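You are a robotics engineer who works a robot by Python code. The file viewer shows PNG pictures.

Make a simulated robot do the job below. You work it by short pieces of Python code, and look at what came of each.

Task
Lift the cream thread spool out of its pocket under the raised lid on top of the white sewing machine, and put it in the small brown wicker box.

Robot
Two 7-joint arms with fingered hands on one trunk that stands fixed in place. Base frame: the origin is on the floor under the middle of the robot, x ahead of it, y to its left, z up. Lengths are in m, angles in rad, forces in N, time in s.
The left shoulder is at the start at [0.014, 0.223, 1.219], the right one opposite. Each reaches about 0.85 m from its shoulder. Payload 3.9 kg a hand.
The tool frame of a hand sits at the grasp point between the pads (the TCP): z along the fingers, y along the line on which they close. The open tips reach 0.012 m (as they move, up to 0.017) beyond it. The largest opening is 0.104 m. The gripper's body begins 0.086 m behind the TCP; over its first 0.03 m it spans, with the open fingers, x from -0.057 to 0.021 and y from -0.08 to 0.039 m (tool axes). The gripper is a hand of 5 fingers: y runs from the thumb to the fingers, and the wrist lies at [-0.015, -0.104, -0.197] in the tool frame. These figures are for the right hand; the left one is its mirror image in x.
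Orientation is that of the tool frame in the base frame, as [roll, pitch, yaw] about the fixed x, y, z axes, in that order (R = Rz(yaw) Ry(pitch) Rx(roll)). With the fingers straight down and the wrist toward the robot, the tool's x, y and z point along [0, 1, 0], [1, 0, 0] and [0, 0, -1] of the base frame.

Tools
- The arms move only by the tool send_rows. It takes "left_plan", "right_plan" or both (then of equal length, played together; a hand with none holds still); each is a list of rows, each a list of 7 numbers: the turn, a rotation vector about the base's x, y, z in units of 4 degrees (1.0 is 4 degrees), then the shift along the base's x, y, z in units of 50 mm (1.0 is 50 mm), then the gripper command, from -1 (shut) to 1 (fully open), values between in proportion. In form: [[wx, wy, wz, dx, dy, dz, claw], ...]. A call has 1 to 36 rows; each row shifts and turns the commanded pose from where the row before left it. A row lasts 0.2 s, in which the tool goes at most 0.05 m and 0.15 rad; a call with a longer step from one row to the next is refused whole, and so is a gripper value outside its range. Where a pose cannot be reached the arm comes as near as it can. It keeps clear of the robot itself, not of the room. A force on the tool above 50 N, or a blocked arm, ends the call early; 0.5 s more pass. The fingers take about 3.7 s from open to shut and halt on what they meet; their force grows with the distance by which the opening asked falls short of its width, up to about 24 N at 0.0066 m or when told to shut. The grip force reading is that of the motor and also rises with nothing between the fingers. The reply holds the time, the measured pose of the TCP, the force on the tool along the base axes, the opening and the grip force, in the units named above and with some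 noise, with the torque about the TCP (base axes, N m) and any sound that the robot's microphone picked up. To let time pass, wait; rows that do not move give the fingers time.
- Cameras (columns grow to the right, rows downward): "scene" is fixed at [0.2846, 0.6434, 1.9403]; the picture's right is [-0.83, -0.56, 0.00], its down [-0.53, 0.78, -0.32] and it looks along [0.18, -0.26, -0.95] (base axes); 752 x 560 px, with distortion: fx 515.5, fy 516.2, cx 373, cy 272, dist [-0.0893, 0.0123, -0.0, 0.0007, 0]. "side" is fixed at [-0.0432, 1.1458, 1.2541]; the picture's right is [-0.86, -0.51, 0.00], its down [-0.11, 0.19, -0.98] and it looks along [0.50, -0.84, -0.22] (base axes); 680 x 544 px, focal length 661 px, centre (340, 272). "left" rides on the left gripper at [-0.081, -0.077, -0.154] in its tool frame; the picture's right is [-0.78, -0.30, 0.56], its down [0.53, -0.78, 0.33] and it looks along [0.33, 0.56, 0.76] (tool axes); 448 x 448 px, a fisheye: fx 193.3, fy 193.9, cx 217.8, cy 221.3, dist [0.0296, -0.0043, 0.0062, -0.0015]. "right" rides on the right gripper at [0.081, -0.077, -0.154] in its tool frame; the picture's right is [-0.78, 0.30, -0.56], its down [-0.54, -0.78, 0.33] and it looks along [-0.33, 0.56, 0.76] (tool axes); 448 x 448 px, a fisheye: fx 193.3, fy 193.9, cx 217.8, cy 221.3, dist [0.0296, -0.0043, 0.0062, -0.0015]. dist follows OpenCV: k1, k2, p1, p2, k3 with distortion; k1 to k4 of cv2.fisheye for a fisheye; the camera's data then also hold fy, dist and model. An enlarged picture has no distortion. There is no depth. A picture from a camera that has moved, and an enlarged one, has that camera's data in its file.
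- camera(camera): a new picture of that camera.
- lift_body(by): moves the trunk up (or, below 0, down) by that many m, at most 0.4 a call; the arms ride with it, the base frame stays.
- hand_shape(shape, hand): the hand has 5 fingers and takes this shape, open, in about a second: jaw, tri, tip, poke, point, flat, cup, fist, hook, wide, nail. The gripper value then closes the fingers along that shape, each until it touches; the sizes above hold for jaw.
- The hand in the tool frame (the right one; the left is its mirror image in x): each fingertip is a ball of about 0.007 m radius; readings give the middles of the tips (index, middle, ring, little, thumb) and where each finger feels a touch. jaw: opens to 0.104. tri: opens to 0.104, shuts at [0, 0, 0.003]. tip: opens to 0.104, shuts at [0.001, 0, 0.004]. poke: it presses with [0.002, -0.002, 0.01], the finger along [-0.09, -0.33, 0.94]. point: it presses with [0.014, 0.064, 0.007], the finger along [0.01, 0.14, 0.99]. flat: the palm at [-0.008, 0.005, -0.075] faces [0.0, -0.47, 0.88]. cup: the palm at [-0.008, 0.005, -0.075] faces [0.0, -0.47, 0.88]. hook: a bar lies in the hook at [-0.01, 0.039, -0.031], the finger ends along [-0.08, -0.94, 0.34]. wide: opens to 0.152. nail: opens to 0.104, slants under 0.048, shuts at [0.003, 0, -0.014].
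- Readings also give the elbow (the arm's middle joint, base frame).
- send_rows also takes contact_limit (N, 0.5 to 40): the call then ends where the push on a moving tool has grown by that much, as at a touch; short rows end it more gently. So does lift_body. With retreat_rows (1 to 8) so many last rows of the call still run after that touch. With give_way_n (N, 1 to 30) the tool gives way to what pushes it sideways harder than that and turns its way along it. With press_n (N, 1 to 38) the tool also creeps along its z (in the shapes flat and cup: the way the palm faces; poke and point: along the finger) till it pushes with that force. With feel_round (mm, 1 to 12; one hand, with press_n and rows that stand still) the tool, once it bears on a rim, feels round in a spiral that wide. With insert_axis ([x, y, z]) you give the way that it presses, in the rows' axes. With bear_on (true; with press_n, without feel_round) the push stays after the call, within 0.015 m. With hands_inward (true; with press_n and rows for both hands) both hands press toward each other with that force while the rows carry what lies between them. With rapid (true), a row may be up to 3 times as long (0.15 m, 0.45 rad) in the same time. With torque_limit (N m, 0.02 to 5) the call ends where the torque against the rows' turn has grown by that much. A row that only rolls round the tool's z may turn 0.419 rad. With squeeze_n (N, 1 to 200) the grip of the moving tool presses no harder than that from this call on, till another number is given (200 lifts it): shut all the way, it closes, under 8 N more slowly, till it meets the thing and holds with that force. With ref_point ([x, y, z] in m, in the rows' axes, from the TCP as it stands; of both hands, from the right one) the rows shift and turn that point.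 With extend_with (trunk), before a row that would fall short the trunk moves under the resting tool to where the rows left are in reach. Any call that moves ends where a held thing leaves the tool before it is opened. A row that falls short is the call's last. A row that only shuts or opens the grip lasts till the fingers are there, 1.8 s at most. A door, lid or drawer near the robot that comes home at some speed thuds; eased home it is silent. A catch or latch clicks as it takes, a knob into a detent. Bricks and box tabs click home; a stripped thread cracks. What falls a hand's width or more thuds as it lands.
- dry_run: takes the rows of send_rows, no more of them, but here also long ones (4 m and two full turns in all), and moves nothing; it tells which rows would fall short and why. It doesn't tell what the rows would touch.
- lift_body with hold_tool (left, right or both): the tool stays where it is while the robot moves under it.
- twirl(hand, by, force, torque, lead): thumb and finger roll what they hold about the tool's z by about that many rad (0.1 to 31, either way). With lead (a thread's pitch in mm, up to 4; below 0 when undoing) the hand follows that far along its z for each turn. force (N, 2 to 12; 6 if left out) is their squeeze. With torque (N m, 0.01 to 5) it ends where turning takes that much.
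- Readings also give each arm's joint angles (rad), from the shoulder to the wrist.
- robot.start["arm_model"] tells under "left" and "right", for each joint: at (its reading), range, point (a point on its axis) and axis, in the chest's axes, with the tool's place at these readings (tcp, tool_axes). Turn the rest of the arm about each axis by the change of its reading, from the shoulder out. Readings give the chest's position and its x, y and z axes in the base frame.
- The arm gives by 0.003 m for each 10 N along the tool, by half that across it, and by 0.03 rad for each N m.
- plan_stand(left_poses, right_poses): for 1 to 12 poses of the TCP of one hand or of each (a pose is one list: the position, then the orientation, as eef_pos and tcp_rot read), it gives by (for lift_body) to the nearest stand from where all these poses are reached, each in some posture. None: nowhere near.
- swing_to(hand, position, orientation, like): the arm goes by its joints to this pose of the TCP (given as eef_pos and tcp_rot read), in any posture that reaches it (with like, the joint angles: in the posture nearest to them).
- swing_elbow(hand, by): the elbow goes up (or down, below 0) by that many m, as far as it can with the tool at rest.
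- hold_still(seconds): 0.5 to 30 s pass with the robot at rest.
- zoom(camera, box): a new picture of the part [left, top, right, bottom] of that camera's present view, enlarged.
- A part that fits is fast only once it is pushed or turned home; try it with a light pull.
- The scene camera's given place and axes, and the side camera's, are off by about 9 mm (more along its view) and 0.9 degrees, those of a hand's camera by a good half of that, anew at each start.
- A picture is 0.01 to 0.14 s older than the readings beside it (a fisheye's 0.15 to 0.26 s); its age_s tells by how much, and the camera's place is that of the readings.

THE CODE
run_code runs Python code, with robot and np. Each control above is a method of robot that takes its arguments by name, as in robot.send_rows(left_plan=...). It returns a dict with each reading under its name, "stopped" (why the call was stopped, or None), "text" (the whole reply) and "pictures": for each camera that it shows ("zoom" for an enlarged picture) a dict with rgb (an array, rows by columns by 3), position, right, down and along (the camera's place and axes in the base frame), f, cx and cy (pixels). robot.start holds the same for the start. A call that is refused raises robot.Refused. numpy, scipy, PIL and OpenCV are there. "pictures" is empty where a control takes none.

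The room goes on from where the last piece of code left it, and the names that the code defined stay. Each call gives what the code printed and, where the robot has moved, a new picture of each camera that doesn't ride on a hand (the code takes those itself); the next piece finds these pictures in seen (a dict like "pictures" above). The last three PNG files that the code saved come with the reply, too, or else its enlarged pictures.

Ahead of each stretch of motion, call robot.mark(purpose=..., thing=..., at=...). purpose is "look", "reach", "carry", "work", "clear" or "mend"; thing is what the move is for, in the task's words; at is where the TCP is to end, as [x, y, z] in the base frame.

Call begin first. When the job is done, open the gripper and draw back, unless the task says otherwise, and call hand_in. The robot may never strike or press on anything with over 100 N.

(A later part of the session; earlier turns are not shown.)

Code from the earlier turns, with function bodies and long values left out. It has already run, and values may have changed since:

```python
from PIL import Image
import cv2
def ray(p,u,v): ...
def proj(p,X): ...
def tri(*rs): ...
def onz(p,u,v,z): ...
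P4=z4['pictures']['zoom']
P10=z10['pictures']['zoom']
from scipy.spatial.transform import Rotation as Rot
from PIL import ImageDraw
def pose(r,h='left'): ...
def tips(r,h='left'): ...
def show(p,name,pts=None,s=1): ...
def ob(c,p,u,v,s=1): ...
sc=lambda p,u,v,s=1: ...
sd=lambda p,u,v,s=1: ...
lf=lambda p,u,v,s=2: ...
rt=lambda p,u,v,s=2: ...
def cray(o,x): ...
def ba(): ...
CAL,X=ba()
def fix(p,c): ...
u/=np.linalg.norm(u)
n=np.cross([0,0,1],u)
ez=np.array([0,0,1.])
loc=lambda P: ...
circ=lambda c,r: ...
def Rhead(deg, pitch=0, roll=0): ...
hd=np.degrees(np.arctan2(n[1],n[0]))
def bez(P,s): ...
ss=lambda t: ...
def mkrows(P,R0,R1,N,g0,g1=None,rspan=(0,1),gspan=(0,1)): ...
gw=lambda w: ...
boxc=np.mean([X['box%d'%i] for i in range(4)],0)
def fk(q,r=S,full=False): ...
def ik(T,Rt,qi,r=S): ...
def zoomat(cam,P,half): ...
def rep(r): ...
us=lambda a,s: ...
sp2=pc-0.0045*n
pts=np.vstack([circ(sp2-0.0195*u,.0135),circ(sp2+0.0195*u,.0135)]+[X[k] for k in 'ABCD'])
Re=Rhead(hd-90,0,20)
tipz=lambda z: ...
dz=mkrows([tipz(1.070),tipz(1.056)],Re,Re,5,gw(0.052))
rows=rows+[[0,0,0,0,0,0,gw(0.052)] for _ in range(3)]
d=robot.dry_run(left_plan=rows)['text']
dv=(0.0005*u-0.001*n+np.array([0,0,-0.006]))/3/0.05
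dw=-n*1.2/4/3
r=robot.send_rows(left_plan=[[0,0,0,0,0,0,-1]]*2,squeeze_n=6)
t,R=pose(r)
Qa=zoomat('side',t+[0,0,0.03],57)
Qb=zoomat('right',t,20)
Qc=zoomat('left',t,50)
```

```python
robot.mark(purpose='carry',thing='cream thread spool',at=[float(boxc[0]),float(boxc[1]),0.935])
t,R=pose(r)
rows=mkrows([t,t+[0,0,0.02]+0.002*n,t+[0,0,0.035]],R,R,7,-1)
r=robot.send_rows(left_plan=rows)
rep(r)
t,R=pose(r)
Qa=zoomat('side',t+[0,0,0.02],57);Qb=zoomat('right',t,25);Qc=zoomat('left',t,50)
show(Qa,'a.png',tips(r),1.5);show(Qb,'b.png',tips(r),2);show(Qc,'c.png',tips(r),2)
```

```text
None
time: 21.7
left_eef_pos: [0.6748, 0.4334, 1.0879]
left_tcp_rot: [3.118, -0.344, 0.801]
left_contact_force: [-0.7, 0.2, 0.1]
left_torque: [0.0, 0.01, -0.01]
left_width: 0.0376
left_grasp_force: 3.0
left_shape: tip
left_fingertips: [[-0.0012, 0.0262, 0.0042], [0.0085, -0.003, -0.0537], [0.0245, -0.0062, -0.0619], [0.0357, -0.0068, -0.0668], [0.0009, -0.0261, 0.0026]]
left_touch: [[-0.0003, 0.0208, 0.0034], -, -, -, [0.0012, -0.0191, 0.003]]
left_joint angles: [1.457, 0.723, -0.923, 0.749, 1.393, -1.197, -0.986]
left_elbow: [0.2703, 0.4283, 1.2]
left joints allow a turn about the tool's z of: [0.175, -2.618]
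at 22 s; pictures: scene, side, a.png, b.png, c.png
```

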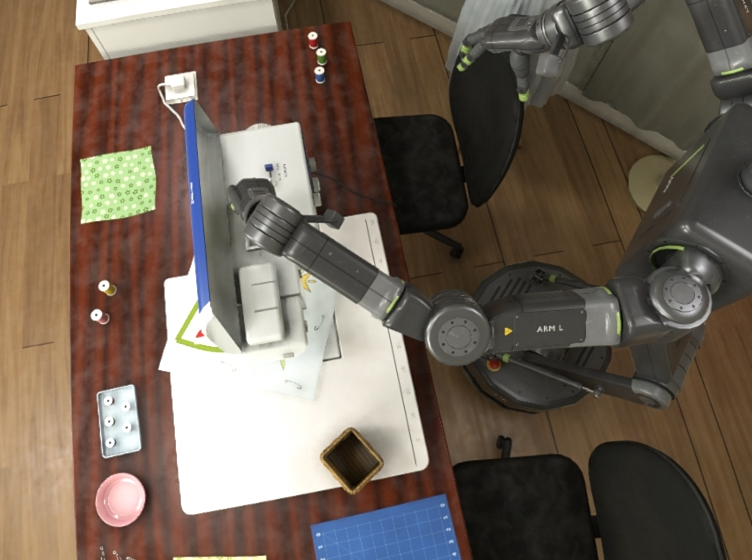

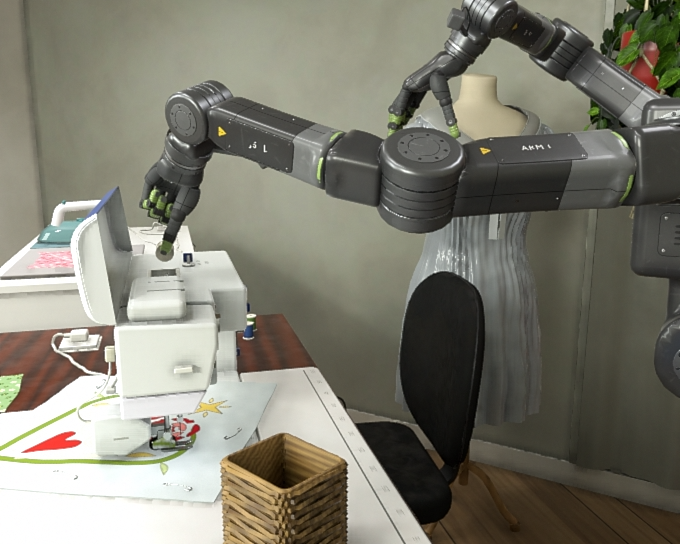

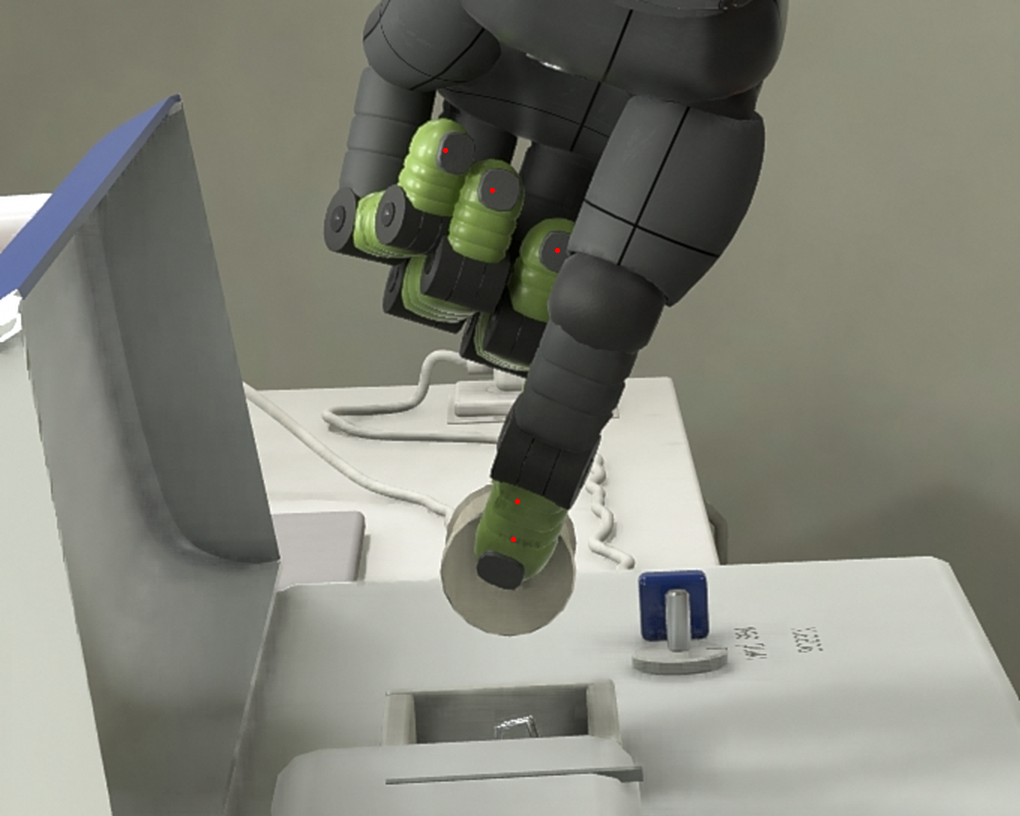

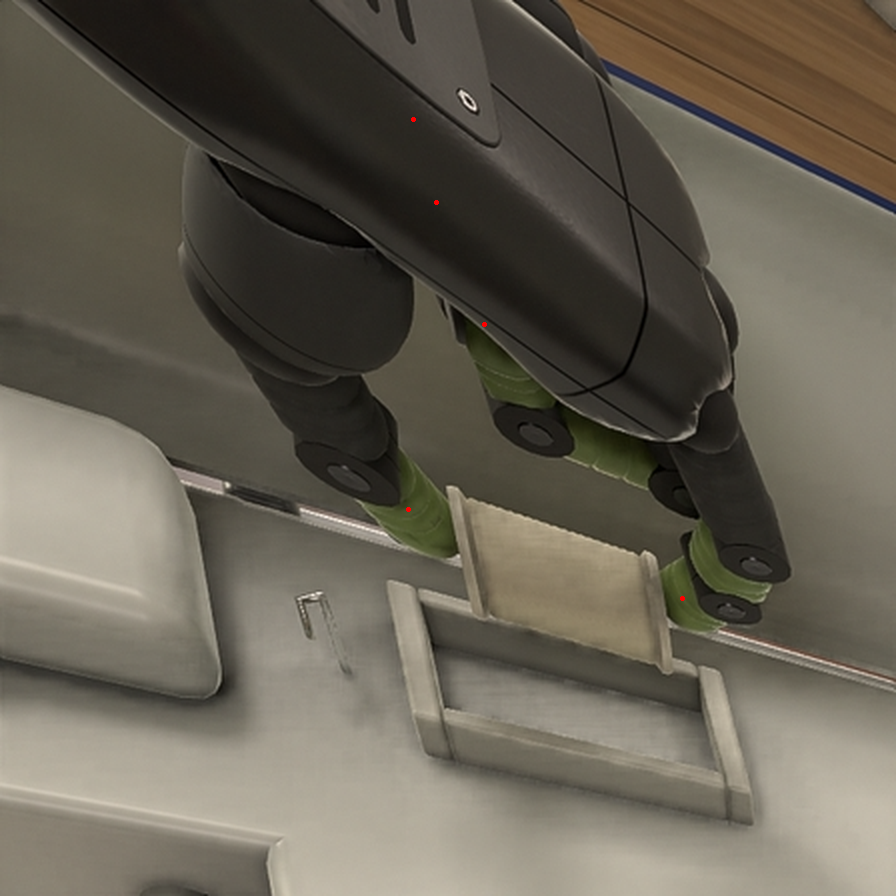

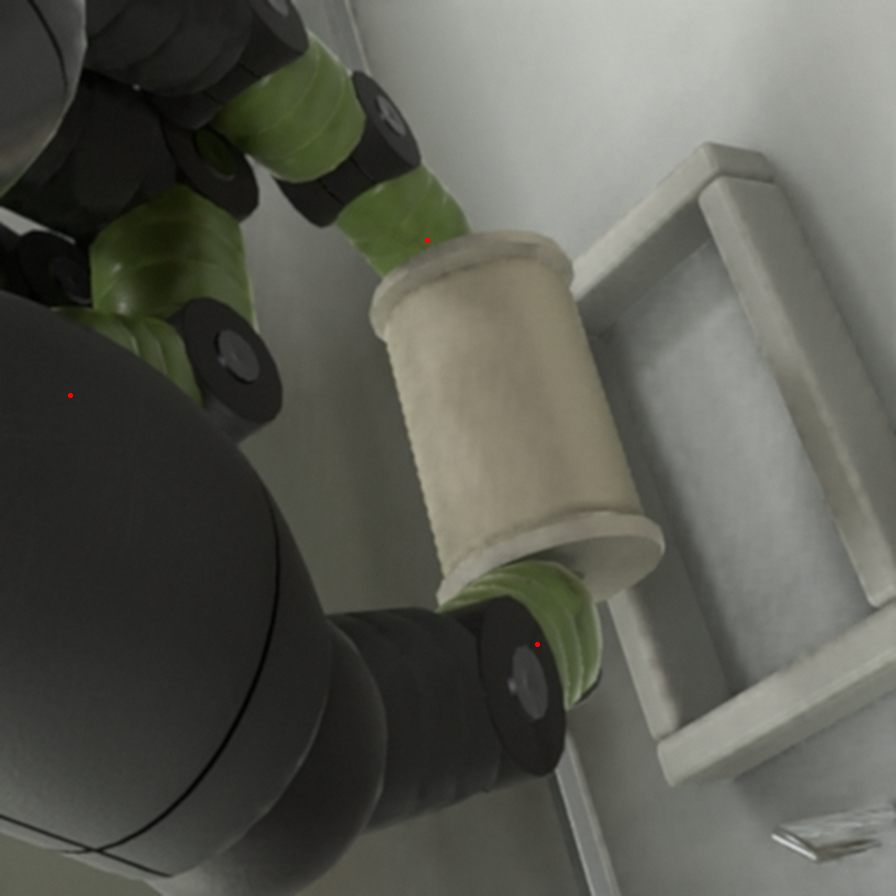

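```python
def rectify(p,c,z,half=0.07,N=840):
    g=np.linspace(-half,half,N)
    XX,YY=np.meshgrid(g,-g)
    Pw=np.stack([c[0]+XX*e2[0]+YY*e1[0],c[1]+XX*e2[1]+YY*e1[1],np.full_like(XX,z)],-1).reshape(-1,3)-p['position']
    cc=np.stack([Pw@p['right'],Pw@p['down'],Pw@p['along']],1)
    uv=(cc[:,:2]/cc[:,2:]*p['f']+[p['cx'],p['cy']]).reshape(N,N,2).astype(np.float32)
    im=cv2.remap(p['rgb'],uv[...,0],uv[...,1],cv2.INTER_CUBIC)
    im=(255*(im/255.)**0.55).astype(np.uint8)
    im=Image.fromarray(im);d=ImageDraw.Draw(im)
    for k in range(-6,7):
        x=N/2+k*0.01/half*N/2
        d.line([x,N/2-6,x,N/2+6],fill='cyan');d.line([N/2-6,x,N/2+6,x],fill='cyan')
    return im
e2=X['box0']+X['box1']-X['box2']-X['box3'];e2[2]=0;e2/=np.linalg.norm(e2);e1=np.cross(ez,e2);hb=np.degrees(np.arctan2(e2[1],e2[0]));print(hb)
rectify(fix(P4,'scene'),boxc,0.955).save('a.png')
p=fix(P10,'left');q=dict(p);q['rgb']=(255*(p['rgb']/255.)**0.5).astype(np.uint8)
show(q,'b.png',[np.r_[(boxc-0.040*e2+0.0345*e1)[:2],z] for z in np.arange(0.955,0.83,-0.01)],2)
t,R=pose(r)
for h,lean in [(hb-41,0),(hb-41,10),(hb+41,0),(hb+41,10)]:
    Rb=Rhead(h,0,lean)
    ab=boxc+[0,0,0.045]
    rows=mkrows([t,t-0.10*n+[0,0,0.06],boxc+[0.03,-0.05,0.19],ab],R,Rb,26,-1,rspan=(0.1,.9))
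    print(h,lean,robot.dry_run(left_plan=rows+[[0,0,0,0,0,-.07/.05,-1],[0,0,0,0,0,.15/.05,-1]])['text'].split('\n')[0])
```

```text
-12.682841670643084
-53.682841670643086 0 every row is in reach
-53.682841670643086 10 every row is in reach
28.317158329356914 0 every row is in reach
28.317158329356914 10 every row is in reach
at 22 s; pictures: scene, side, a.png, b.png
```

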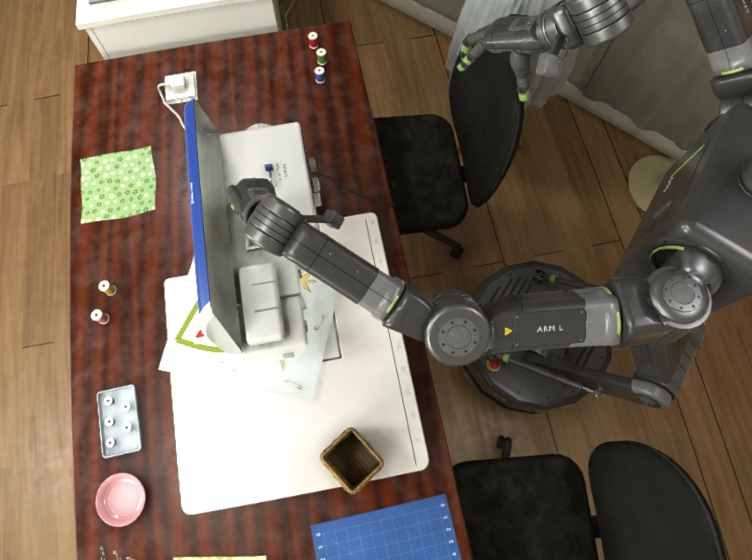

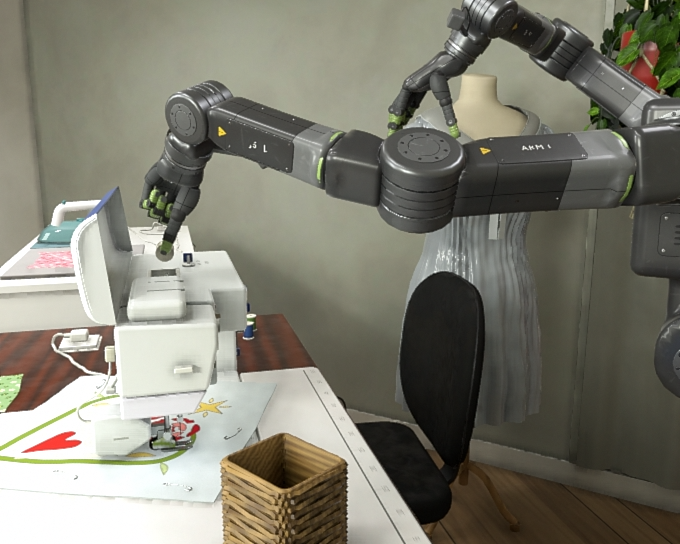

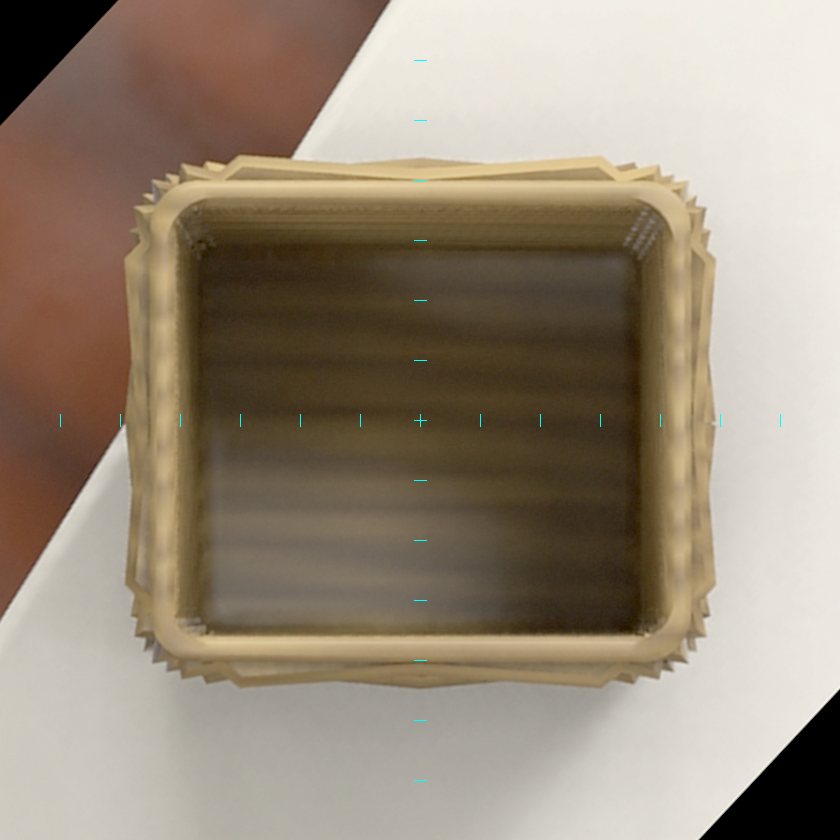

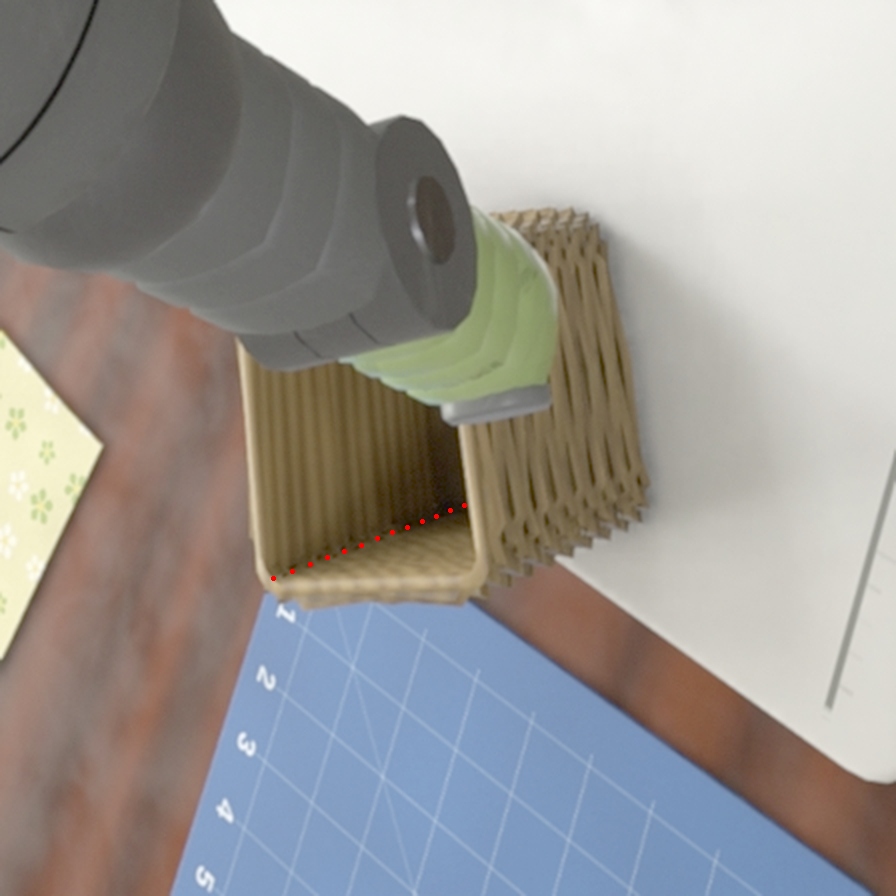

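```python
from scipy.optimize import minimize
def handmodel(op=0.0):
    ch=[[(0,.0258+op,.0045,.007),(-.003,.0336+.7*op,-.0108,.0078),(-.007,.0397+.5*op,-.035,.0083),(-.012,.031,-.076,.009)],
        [(0,-.0255-op,.004,.008),(-.001,-.0345-.8*op,-.0175,.009),(-.002,-.0405-.5*op,-.049,.011),(-.003,-.036,-.06,.014),(-.003,-.029,-.087,.015)],
        [(.009,.033,-.076,.009),(.011,.031,-.029,.009),(.010,.002,-.036,.008),(.0085,-.003,-.0537,.007)],
        [(.03,.03,-.078,.009),(.029,.023,-.034,.009),(.026,-.004,-.043,.008),(.0245,-.0062,-.0619,.007)],
        [(.05,.022,-.082,.008),(.047,.013,-.045,.008),(.041,-.005,-.052,.007)]]
    P=[]
    for c in ch:
        c=np.array(c)
        for a,b in zip(c,c[1:]): P+=list(np.linspace(a,b,8))
    return np.array(P)
def clear(T,Rt,H):
    Pw=T+H[:,:3]@Rt.T-boxc
    a=np.abs(Pw@e2)-(0.041-.005);b=np.abs(Pw@e1)-(0.0357-.005)
    sdf=np.hypot(np.maximum(a,0),np.maximum(b,0))+np.minimum(np.maximum(a,b),0)-.005
    dh=np.abs(sdf-0.004)-0.004; dzz=Pw[:,2]-0.001
    d=np.hypot(np.maximum(dh,0),np.maximum(dzz,0))+np.minimum(np.maximum(dh,dzz),0)
    return d-H[:,3]
H=handmodel(0.0025);sp_t=np.array([-0.001,0,0.0095])
best={}
for m in (0.003,0.0015,0.0):
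  for h0 in (hb-41,hb+41):
    def ps(x): return boxc+x[:3]/100,Rhead(h0+x[3]*10,x[4]*10,x[5]*10)
    s=minimize(lambda x:100*(ps(x)[0]+ps(x)[1]@sp_t)[2],np.zeros(6),constraints=[{'type':'ineq','fun':lambda x:100*(clear(*ps(x),H)-m)}],bounds=[(-1.5,1.5)]*2+[(-6,2)]+[(-2,2),(-1,1),(-2,2)],method='SLSQP')
    best[(m,round(h0))]=ps(s.x)
    print(m,round(h0),s.x,'fall',s.fun/100-0.0135-0.848)
```

```text
0.003 -54 [ 0.4449  0.0693 -2.0657  0.4079 -0.311   0.2343] fall 0.06340408623506844
0.003 28 [ 0.2211  0.4365 -2.0117  0.0331 -0.6306  0.009 ] fall 0.06401965997820735
0.0015 -54 [ 0.8285  0.044  -2.5354  0.2461 -0.7135  0.7388] fall 0.058750855757441545
0.0015 28 [ 0.2429  0.8072 -2.4316 -0.1289 -0.8862  0.7016] fall 0.059826942342116385
0.0 -54 [ 0.5531  0.162  -2.9619  0.1821 -0.4786  0.5593] fall 0.05444279489357118
0.0 28 [-0.1624  0.2701 -2.7466 -0.2846 -0.2649  0.5096] fall 0.056573419100556244
at 22 s; pictures: none, as the robot has not moved
```

```python
Tb,Rb=best[(0.003,-54)]
robot.mark(purpose='carry',thing='cream thread spool',at=[float(v) for v in Tb])
t,R=pose(r)
ab=Tb.copy();ab[2]=boxc[2]+0.022
Pp=[t,t-0.11*n+[0,0,0.05],ab+[0.05,-0.09,0.17],ab+[0,0,0.09],ab]
print(np.array([loc(bez(Pp,s)) for s in np.linspace(0,1,11)]))
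rows=mkrows(Pp,R,Rb,28,-1,rspan=(0.15,.85))
d=robot.dry_run(left_plan=rows+[[0,0,0,0,0,-.9,-1]])['text'];print(d)
if d.startswith('every row'):
    r=robot.send_rows(left_plan=rows)
    rep(r)
    t,R=pose(r);print(t-ab,np.degrees(Rot.from_matrix(R@Rb.T).as_rotvec()))
    rim=np.array([boxc+a*0.041*e2+b*0.0357*e1 for a,b in [(1,0),(1,.8),(1,-.8),(-1,0),(-1,.8),(-1,-.8),(0,1),(.8,1),(-.8,1),(0,-1),(.8,-1),(-.8,-1)]])
    ov=np.vstack([tips(r)[[0,4]],rim])
    Qa=zoomat('side',t+[0,0,0.01],100);Qb=zoomat('scene',t,55);Qc=zoomat('left',boxc,70)
    show(Qa,'a.png',ov,1.5);show(Qb,'b.png',ov,1.5);show(Qc,'c.png',ov,2)
```

```text
[[ 0.     -0.0062  1.0879]
 [-0.0184 -0.0445  1.1053]
 [-0.0651 -0.0721  1.1168]
 [-0.1286 -0.0908  1.1217]
 [-0.199  -0.1018  1.1196]
 [-0.2683 -0.1069  1.1105]
 [-0.3304 -0.1075  1.0945]
 [-0.3809 -0.1053  1.0722]
 [-0.4169 -0.1017  1.0444]
 [-0.4377 -0.0983  1.0122]
 [-0.4442 -0.0969  0.9771]]
every row is in reach
left fingertips at the last pose, as now bent (base frame): [[0.312, 0.659, 0.93], [0.297, 0.689, 0.987], [0.306, 0.701, 0.995], [0.314, 0.709, 1.001], [0.28, 0.7, 0.928]]
None
time: 28.3
left_eef_pos: [0.2958, 0.6802, 0.9776]
left_tcp_rot: [3.088, -0.047, 0.703]
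left_contact_force: [0.0, 0.1, -0.6]
left_torque: [0.01, -0.01, -0.01]
left_width: 0.0381
left_grasp_force: 2.8
left_shape: tip
left_fingertips: [[-0.0012, 0.0262, 0.0042], [0.0085, -0.003, -0.0537], [0.0246, -0.0063, -0.0606], [0.0366, -0.0068, -0.0665], [0.0002, -0.0259, 0.0028]]
left_touch: [[-0.001, 0.0207, 0.0043], -, -, -, [-0.0005, -0.0186, 0.0028]]
left_joint angles: [0.871, 1.621, -1.133, 0.885, 2.48, -1.417, -1.759]
left_elbow: [0.0195, 0.5478, 1.2247]
left joints allow a turn about the tool's z of: [0.698, -2.094]
[ 0.0011 -0.0003  0.0005] [ 0.2613 -0.2417 -0.2423]
at 28 s; pictures: scene, side, a.png, b.png, c.png
```

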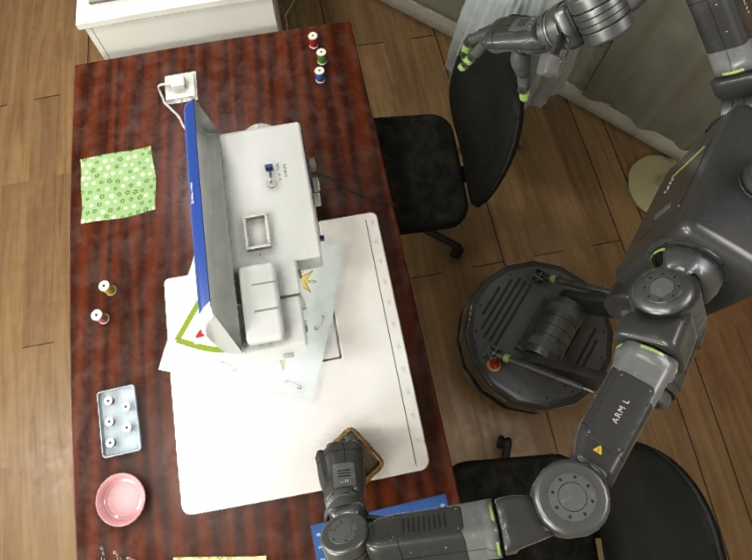

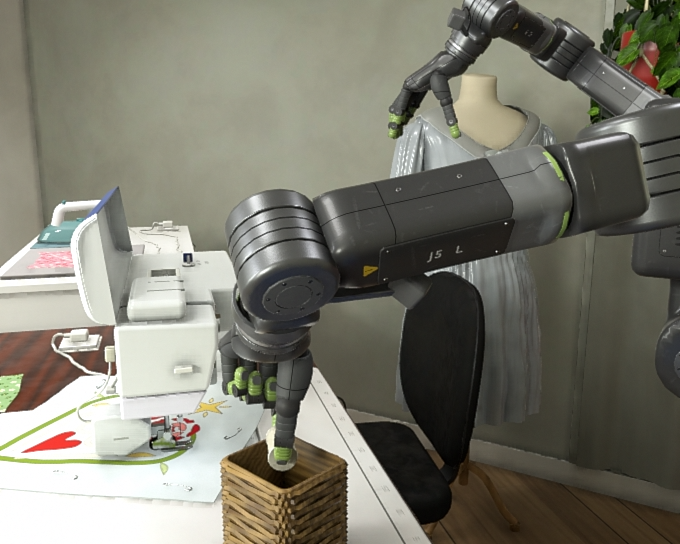

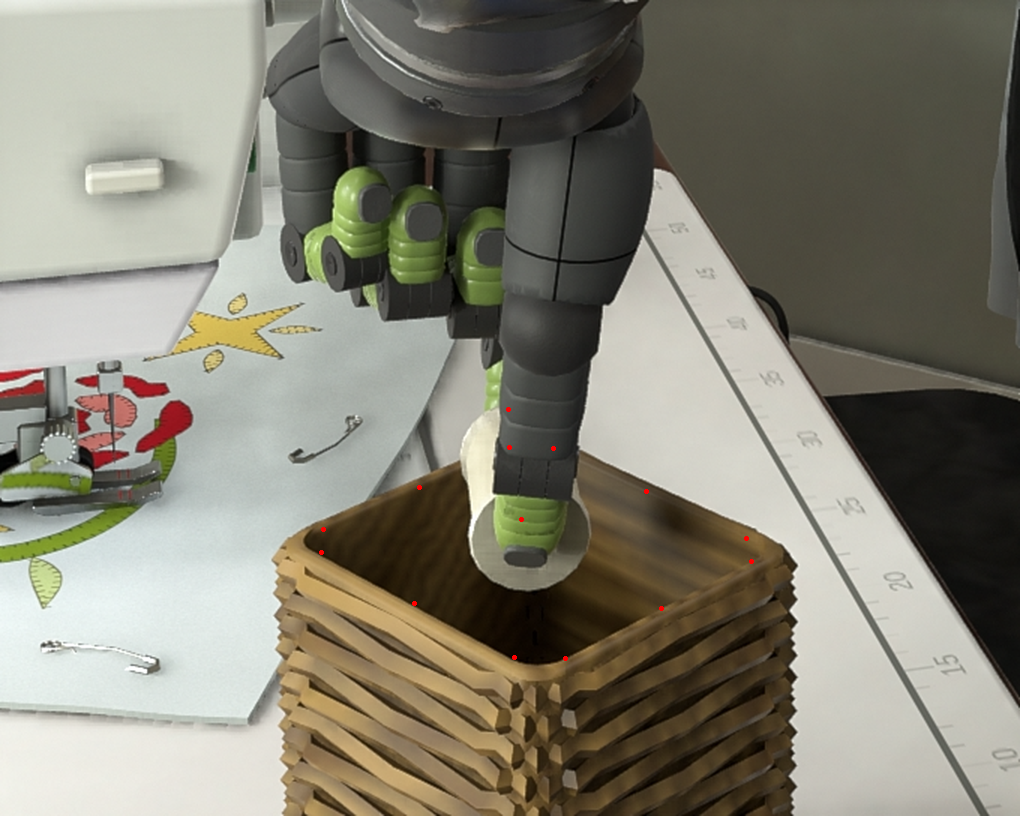

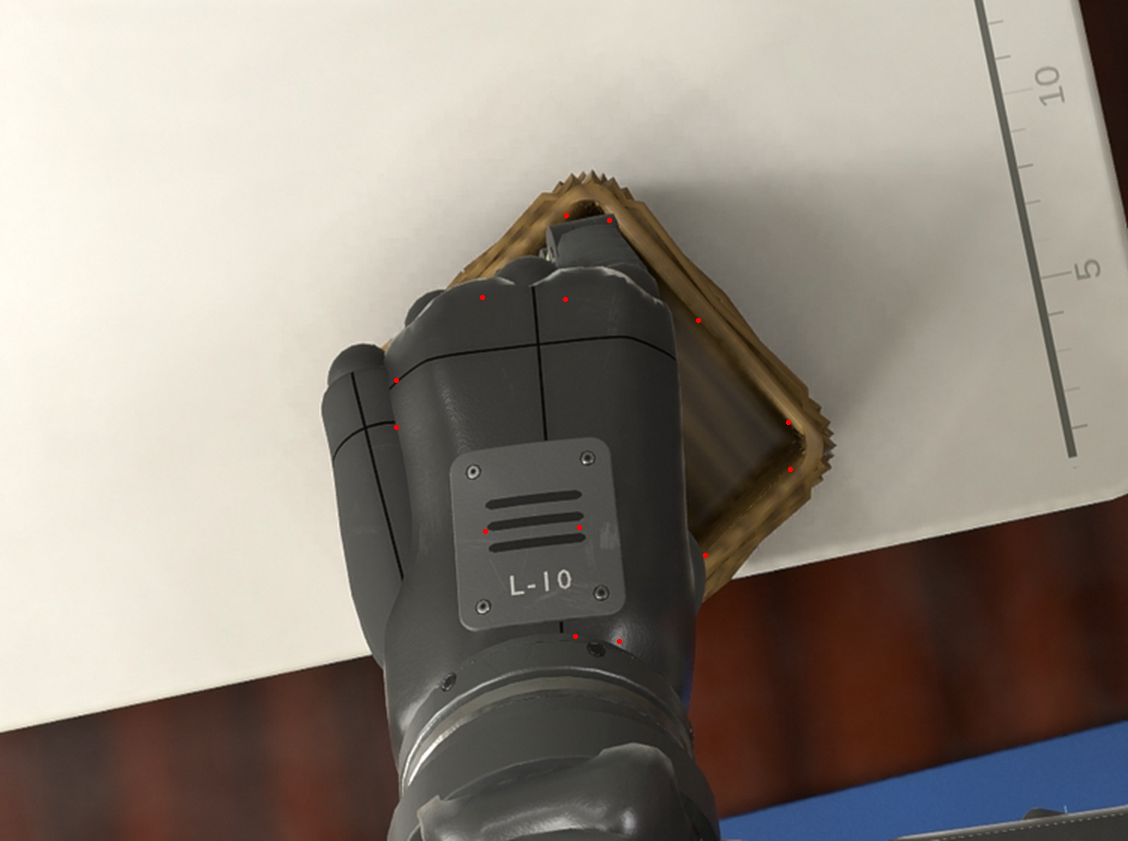

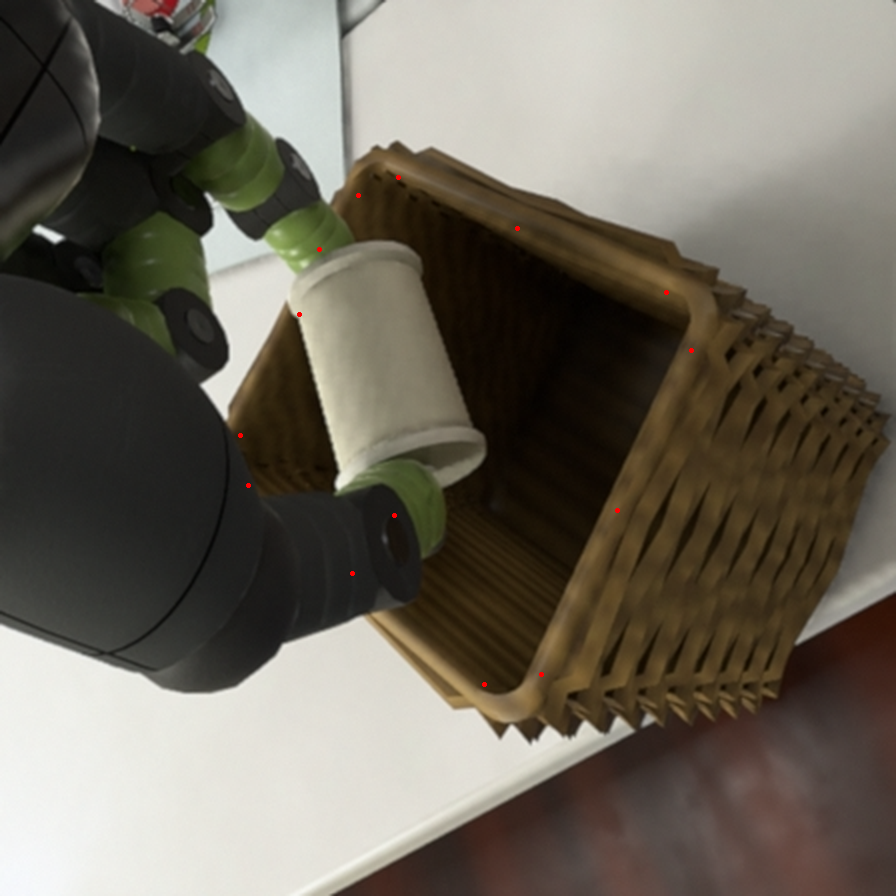

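```python
t,R=pose(r)
rows=mkrows([t,np.array([t[0]-0.0004,t[1]+0.0003,Tb[2]+0.001])],R,R,9,-1)
r=robot.send_rows(left_plan=rows,contact_limit=2.5)
rep(r)
t,R=pose(r);print(t-Tb)
ov=np.vstack([tips(r)[[0,4]],rim])
Qa=zoomat('side',t+[0,0,0.03],100);Qb=zoomat('scene',t,55);Qc=zoomat('left',boxc,80)
show(Qa,'a.png',ov,1.5);show(Qb,'b.png',ov,1.5);show(Qc,'c.png',ov,2)
```

```text
None
time: 30.8
left_eef_pos: [0.2943, 0.6792, 0.9343]
left_tcp_rot: [3.092, -0.047, 0.705]
left_contact_force: [0.2, 0.0, -0.5]
left_torque: [0.01, 0.01, 0.03]
left_width: 0.0381
left_grasp_force: 2.8
left_shape: tip
left_fingertips: [[-0.0012, 0.0262, 0.0042], [0.0085, -0.003, -0.0537], [0.0246, -0.0063, -0.0606], [0.0366, -0.0068, -0.0665], [0.0002, -0.0259, 0.0028]]
left_touch: [[-0.0006, 0.0211, 0.0032], -, -, -, [0.0, -0.0184, 0.0031]]
left_joint angles: [0.805, 1.578, -1.199, 0.845, 2.571, -1.351, -1.85]
left_elbow: [0.0326, 0.5518, 1.2109]
left joints allow a turn about the tool's z of: [0.524, -2.094]
[-0.0004 -0.0013 -0.0001]
at 31 s; pictures: scene, side, a.png, b.png, c.png
```

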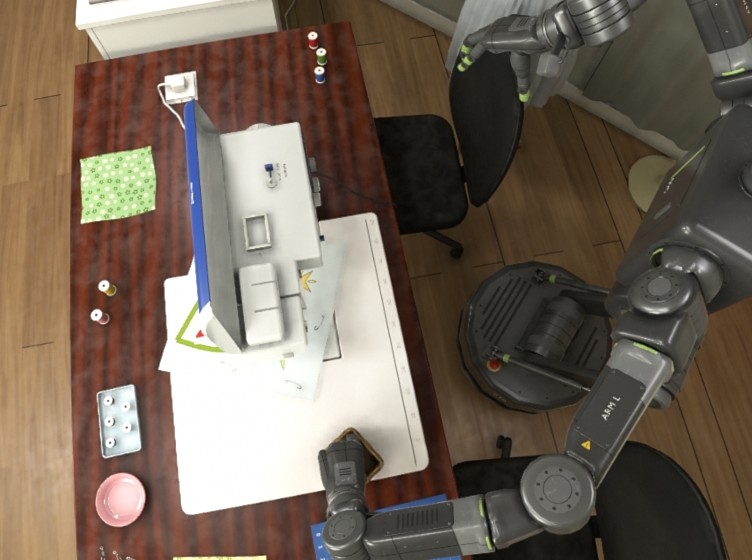

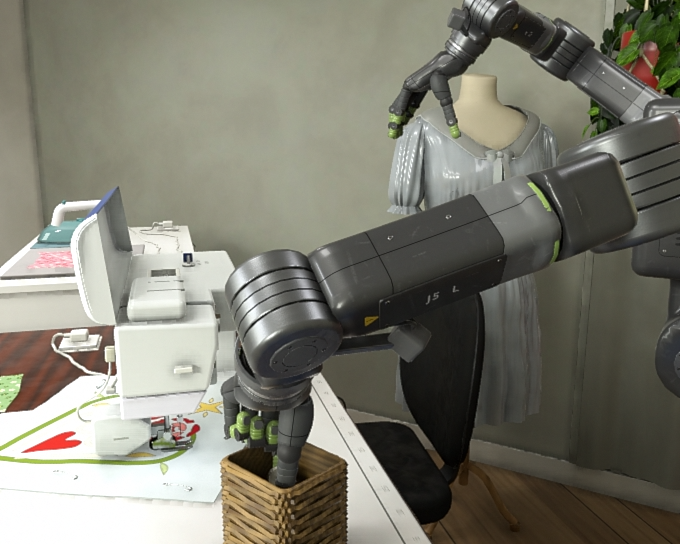

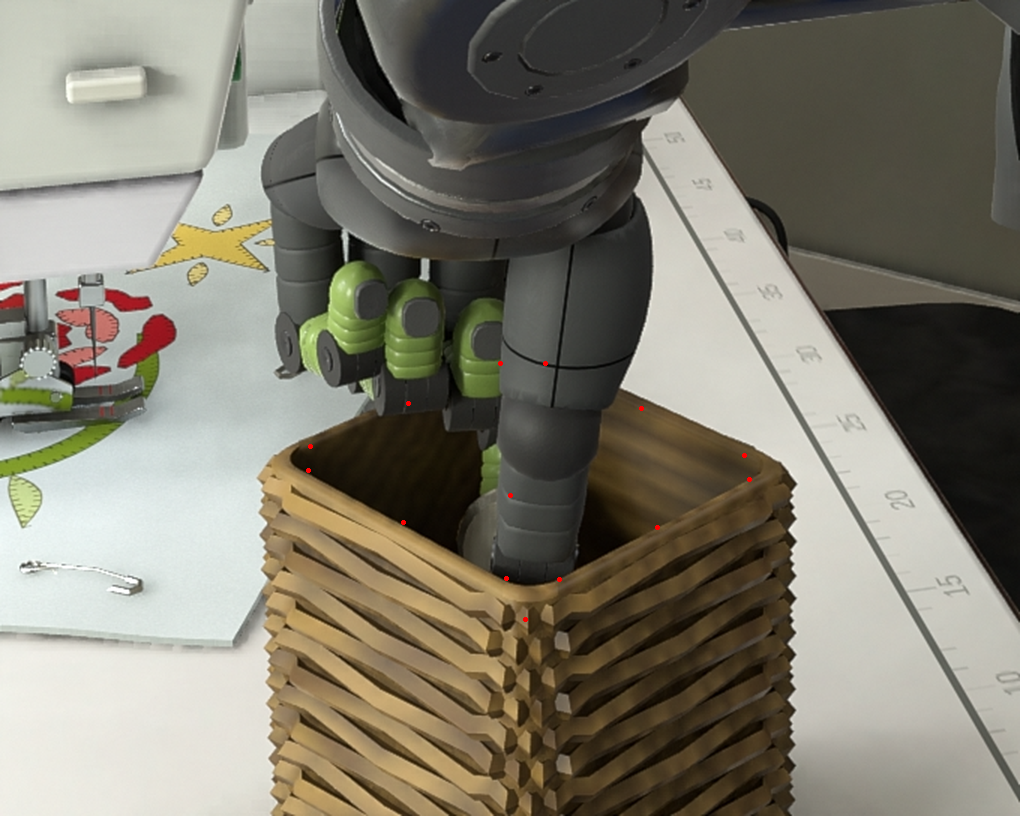

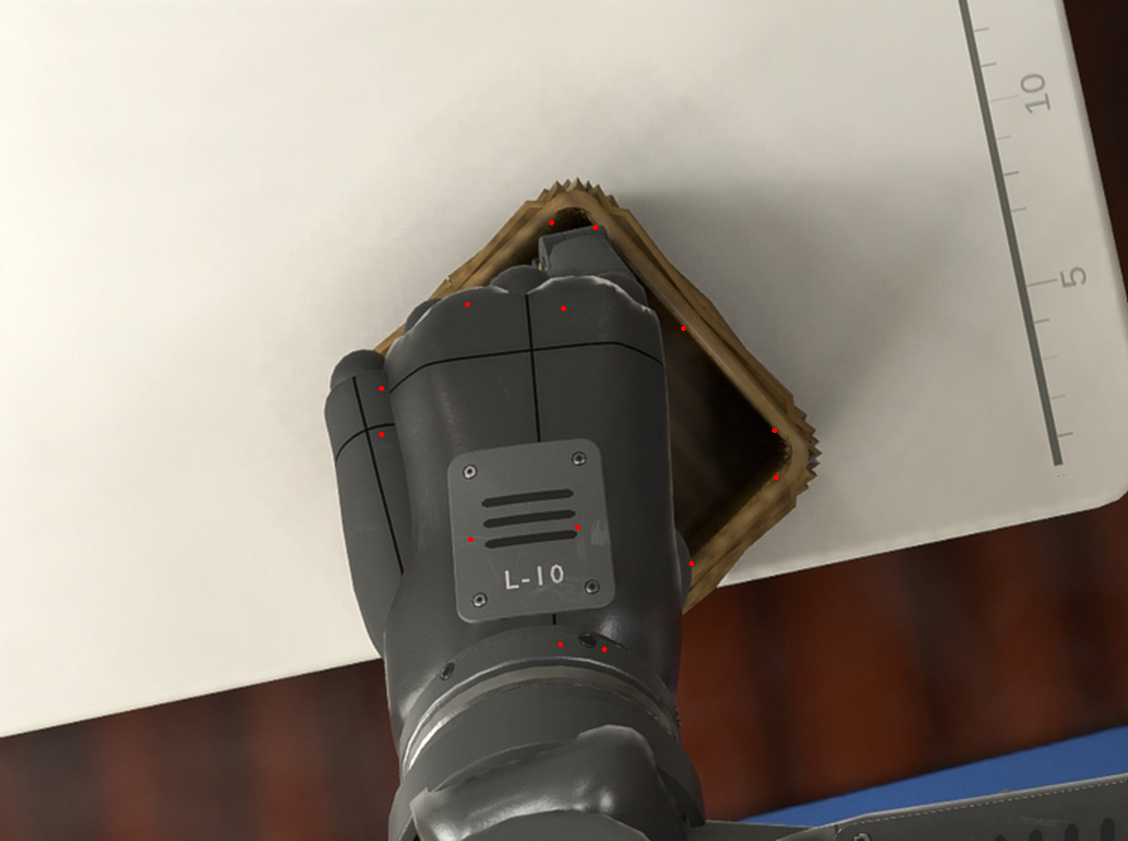

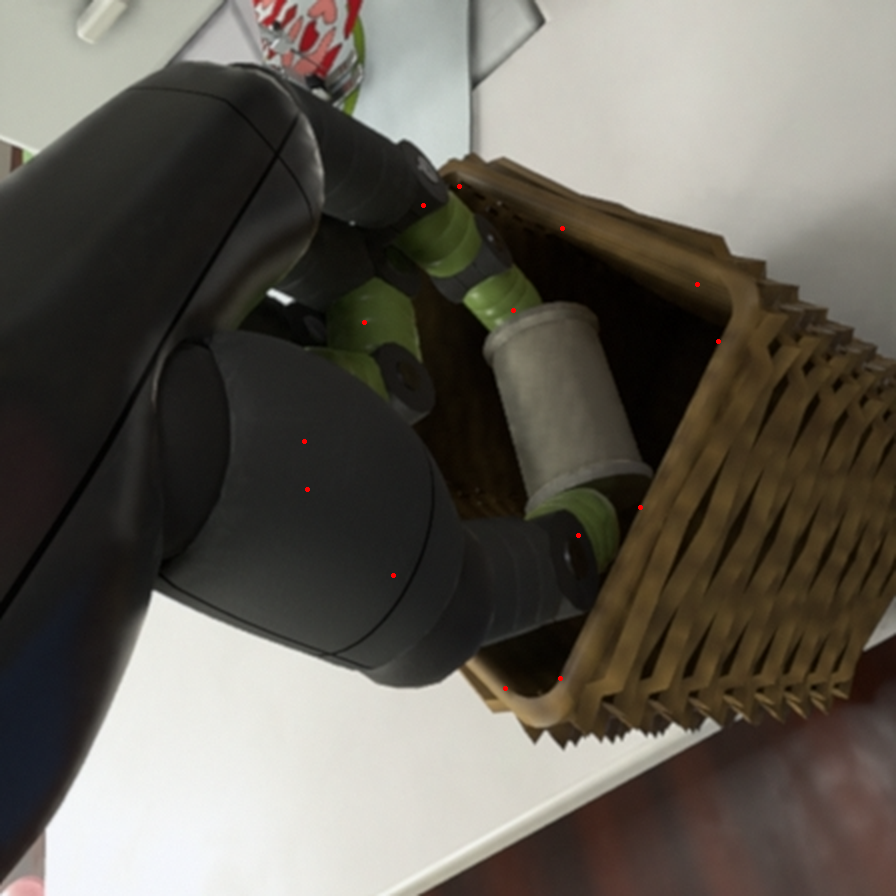

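```python
t,R=pose(r)
end=t+np.array([0.0,-0.09,0.20])-0.04*n
robot.mark(purpose='clear',thing='cream thread spool',at=[float(v) for v in end])
r=robot.send_rows(left_plan=[[0,0,0,0,0,0,gw(0.045)]]*2)
rep(r)
Qc=zoomat('left',boxc,80);show(Qc,'c.png',None,2)
```

```text
None
time: 32.4
left_eef_pos: [0.2947, 0.6793, 0.9347]
left_tcp_rot: [3.092, -0.047, 0.705]
left_contact_force: [-0.6, 0.4, -0.1]
left_mean force: [0.07, 0.02, 0.04]
left_torque: [-0.04, 0.0, 0.0]
left_width: 0.0444
left_grasp_force: 0.0
left_shape: tip
left_fingertips: [[0.0007, 0.0296, 0.0037], [0.0083, -0.0039, -0.0471], [0.0249, -0.0076, -0.0565], [0.0366, -0.0063, -0.0626], [0.0002, -0.0297, 0.0032]]
left_joint angles: [0.806, 1.576, -1.197, 0.845, 2.567, -1.353, -1.848]
left_elbow: [0.0326, 0.5518, 1.2109]
left joints allow a turn about the tool's z of: [0.524, -2.094]
at 32 s; pictures: scene, side, c.png
```

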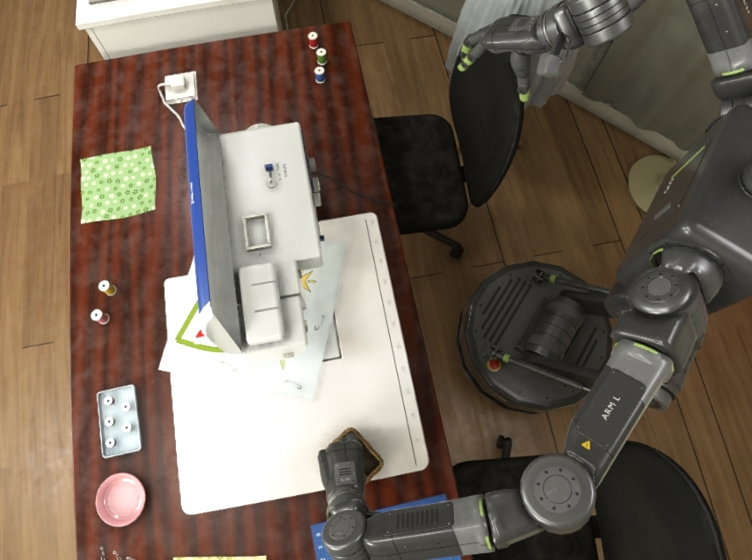

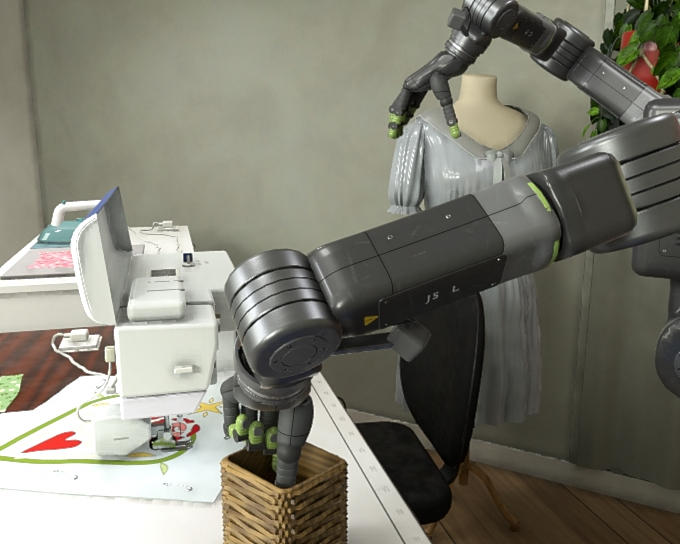

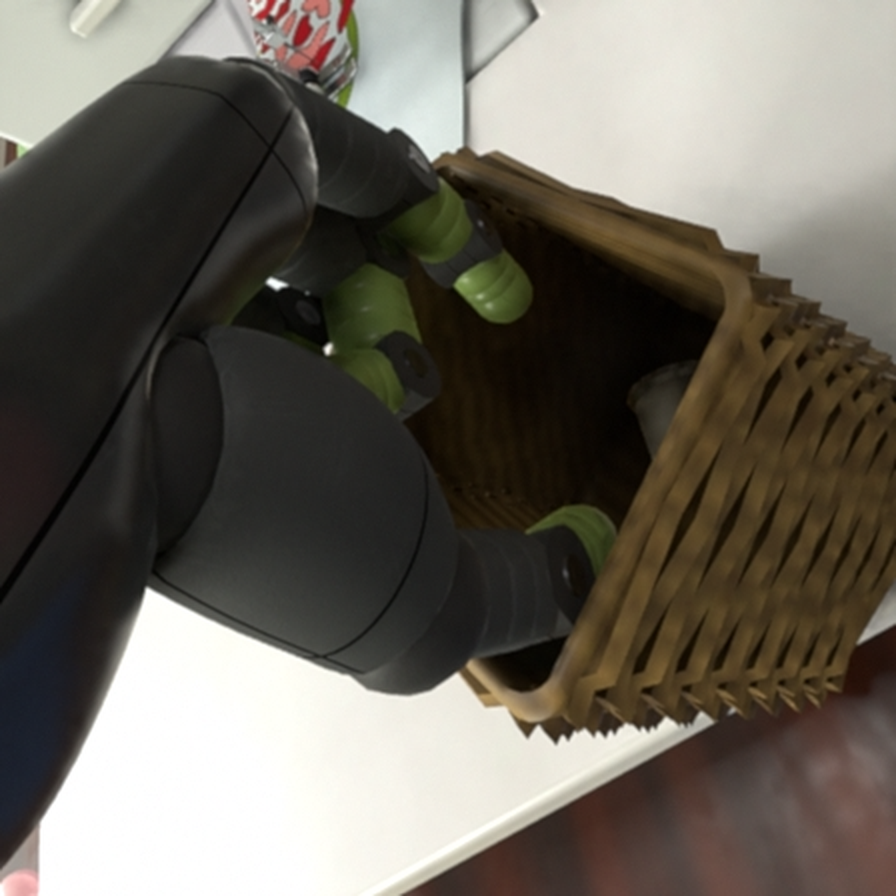

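```python
t,R=pose(r)
end=np.array([0.28,0.53,1.13])
robot.mark(purpose='clear',thing='cream thread spool',at=[float(v) for v in end])
Pp=[t,t+[0,0,0.07],t+[0,0,0.13],t+[0,0,0.18],end]
rows=mkrows(Pp,R,Rhead(-20),18,gw(0.045),1.0,rspan=(0.33,1),gspan=(0.33,.95))
print(np.cumsum(np.array(rows)[:,3:6],0)[:8]*0.05)
d=robot.dry_run(left_plan=rows)['text'];print(d)
if d.startswith('every row'):
    r=robot.send_rows(left_plan=rows)
    rep(r)
    a=robot.zoom(camera='scene',box=[305,415,399,509])['pictures']['zoom'];show(fix(a,'scene'),'a.png',rim)
    b=robot.zoom(camera='scene',box=[150,90,410,380])['pictures']['zoom'];show(b,'b.png')
```

```text
[[-0.     -0.      0.0026]
 [-0.     -0.      0.01  ]
 [-0.     -0.      0.0216]
 [-0.     -0.      0.0368]
 [-0.     -0.0003  0.055 ]
 [-0.0001 -0.001   0.0755]
 [-0.0003 -0.0032  0.0978]
 [-0.0008 -0.0084  0.1208]]
every row is in reach
left fingertips at the last pose, as now bent (base frame): [[0.308, 0.521, 1.127], [0.28, 0.541, 1.178], [0.282, 0.557, 1.187], [0.286, 0.568, 1.194], [0.252, 0.541, 1.128]]
None
time: 36.6
left_eef_pos: [0.2783, 0.5315, 1.1307]
left_tcp_rot: [3.134, 0.001, 1.219]
left_contact_force: [0.4, 0.4, 0.7]
left_torque: [-0.04, 0.01, 0.01]
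left_width: 0.0977
left_grasp_force: 0.1
left_shape: tip
left_fingertips: [[0.0004, 0.0579, 0.0027], [0.0083, -0.0039, -0.0471], [0.0249, -0.0076, -0.0565], [0.0362, -0.0077, -0.0618], [-0.0003, -0.0595, 0.0014]]
left_joint angles: [1.007, 2.115, -0.942, 1.861, 2.231, -1.04, -0.6]
left_elbow: [-0.1103, 0.5126, 1.315]
left joints allow a turn about the tool's z of: [1.222, -3.84]
at 37 s; pictures: scene, side, a.png, b.png
```

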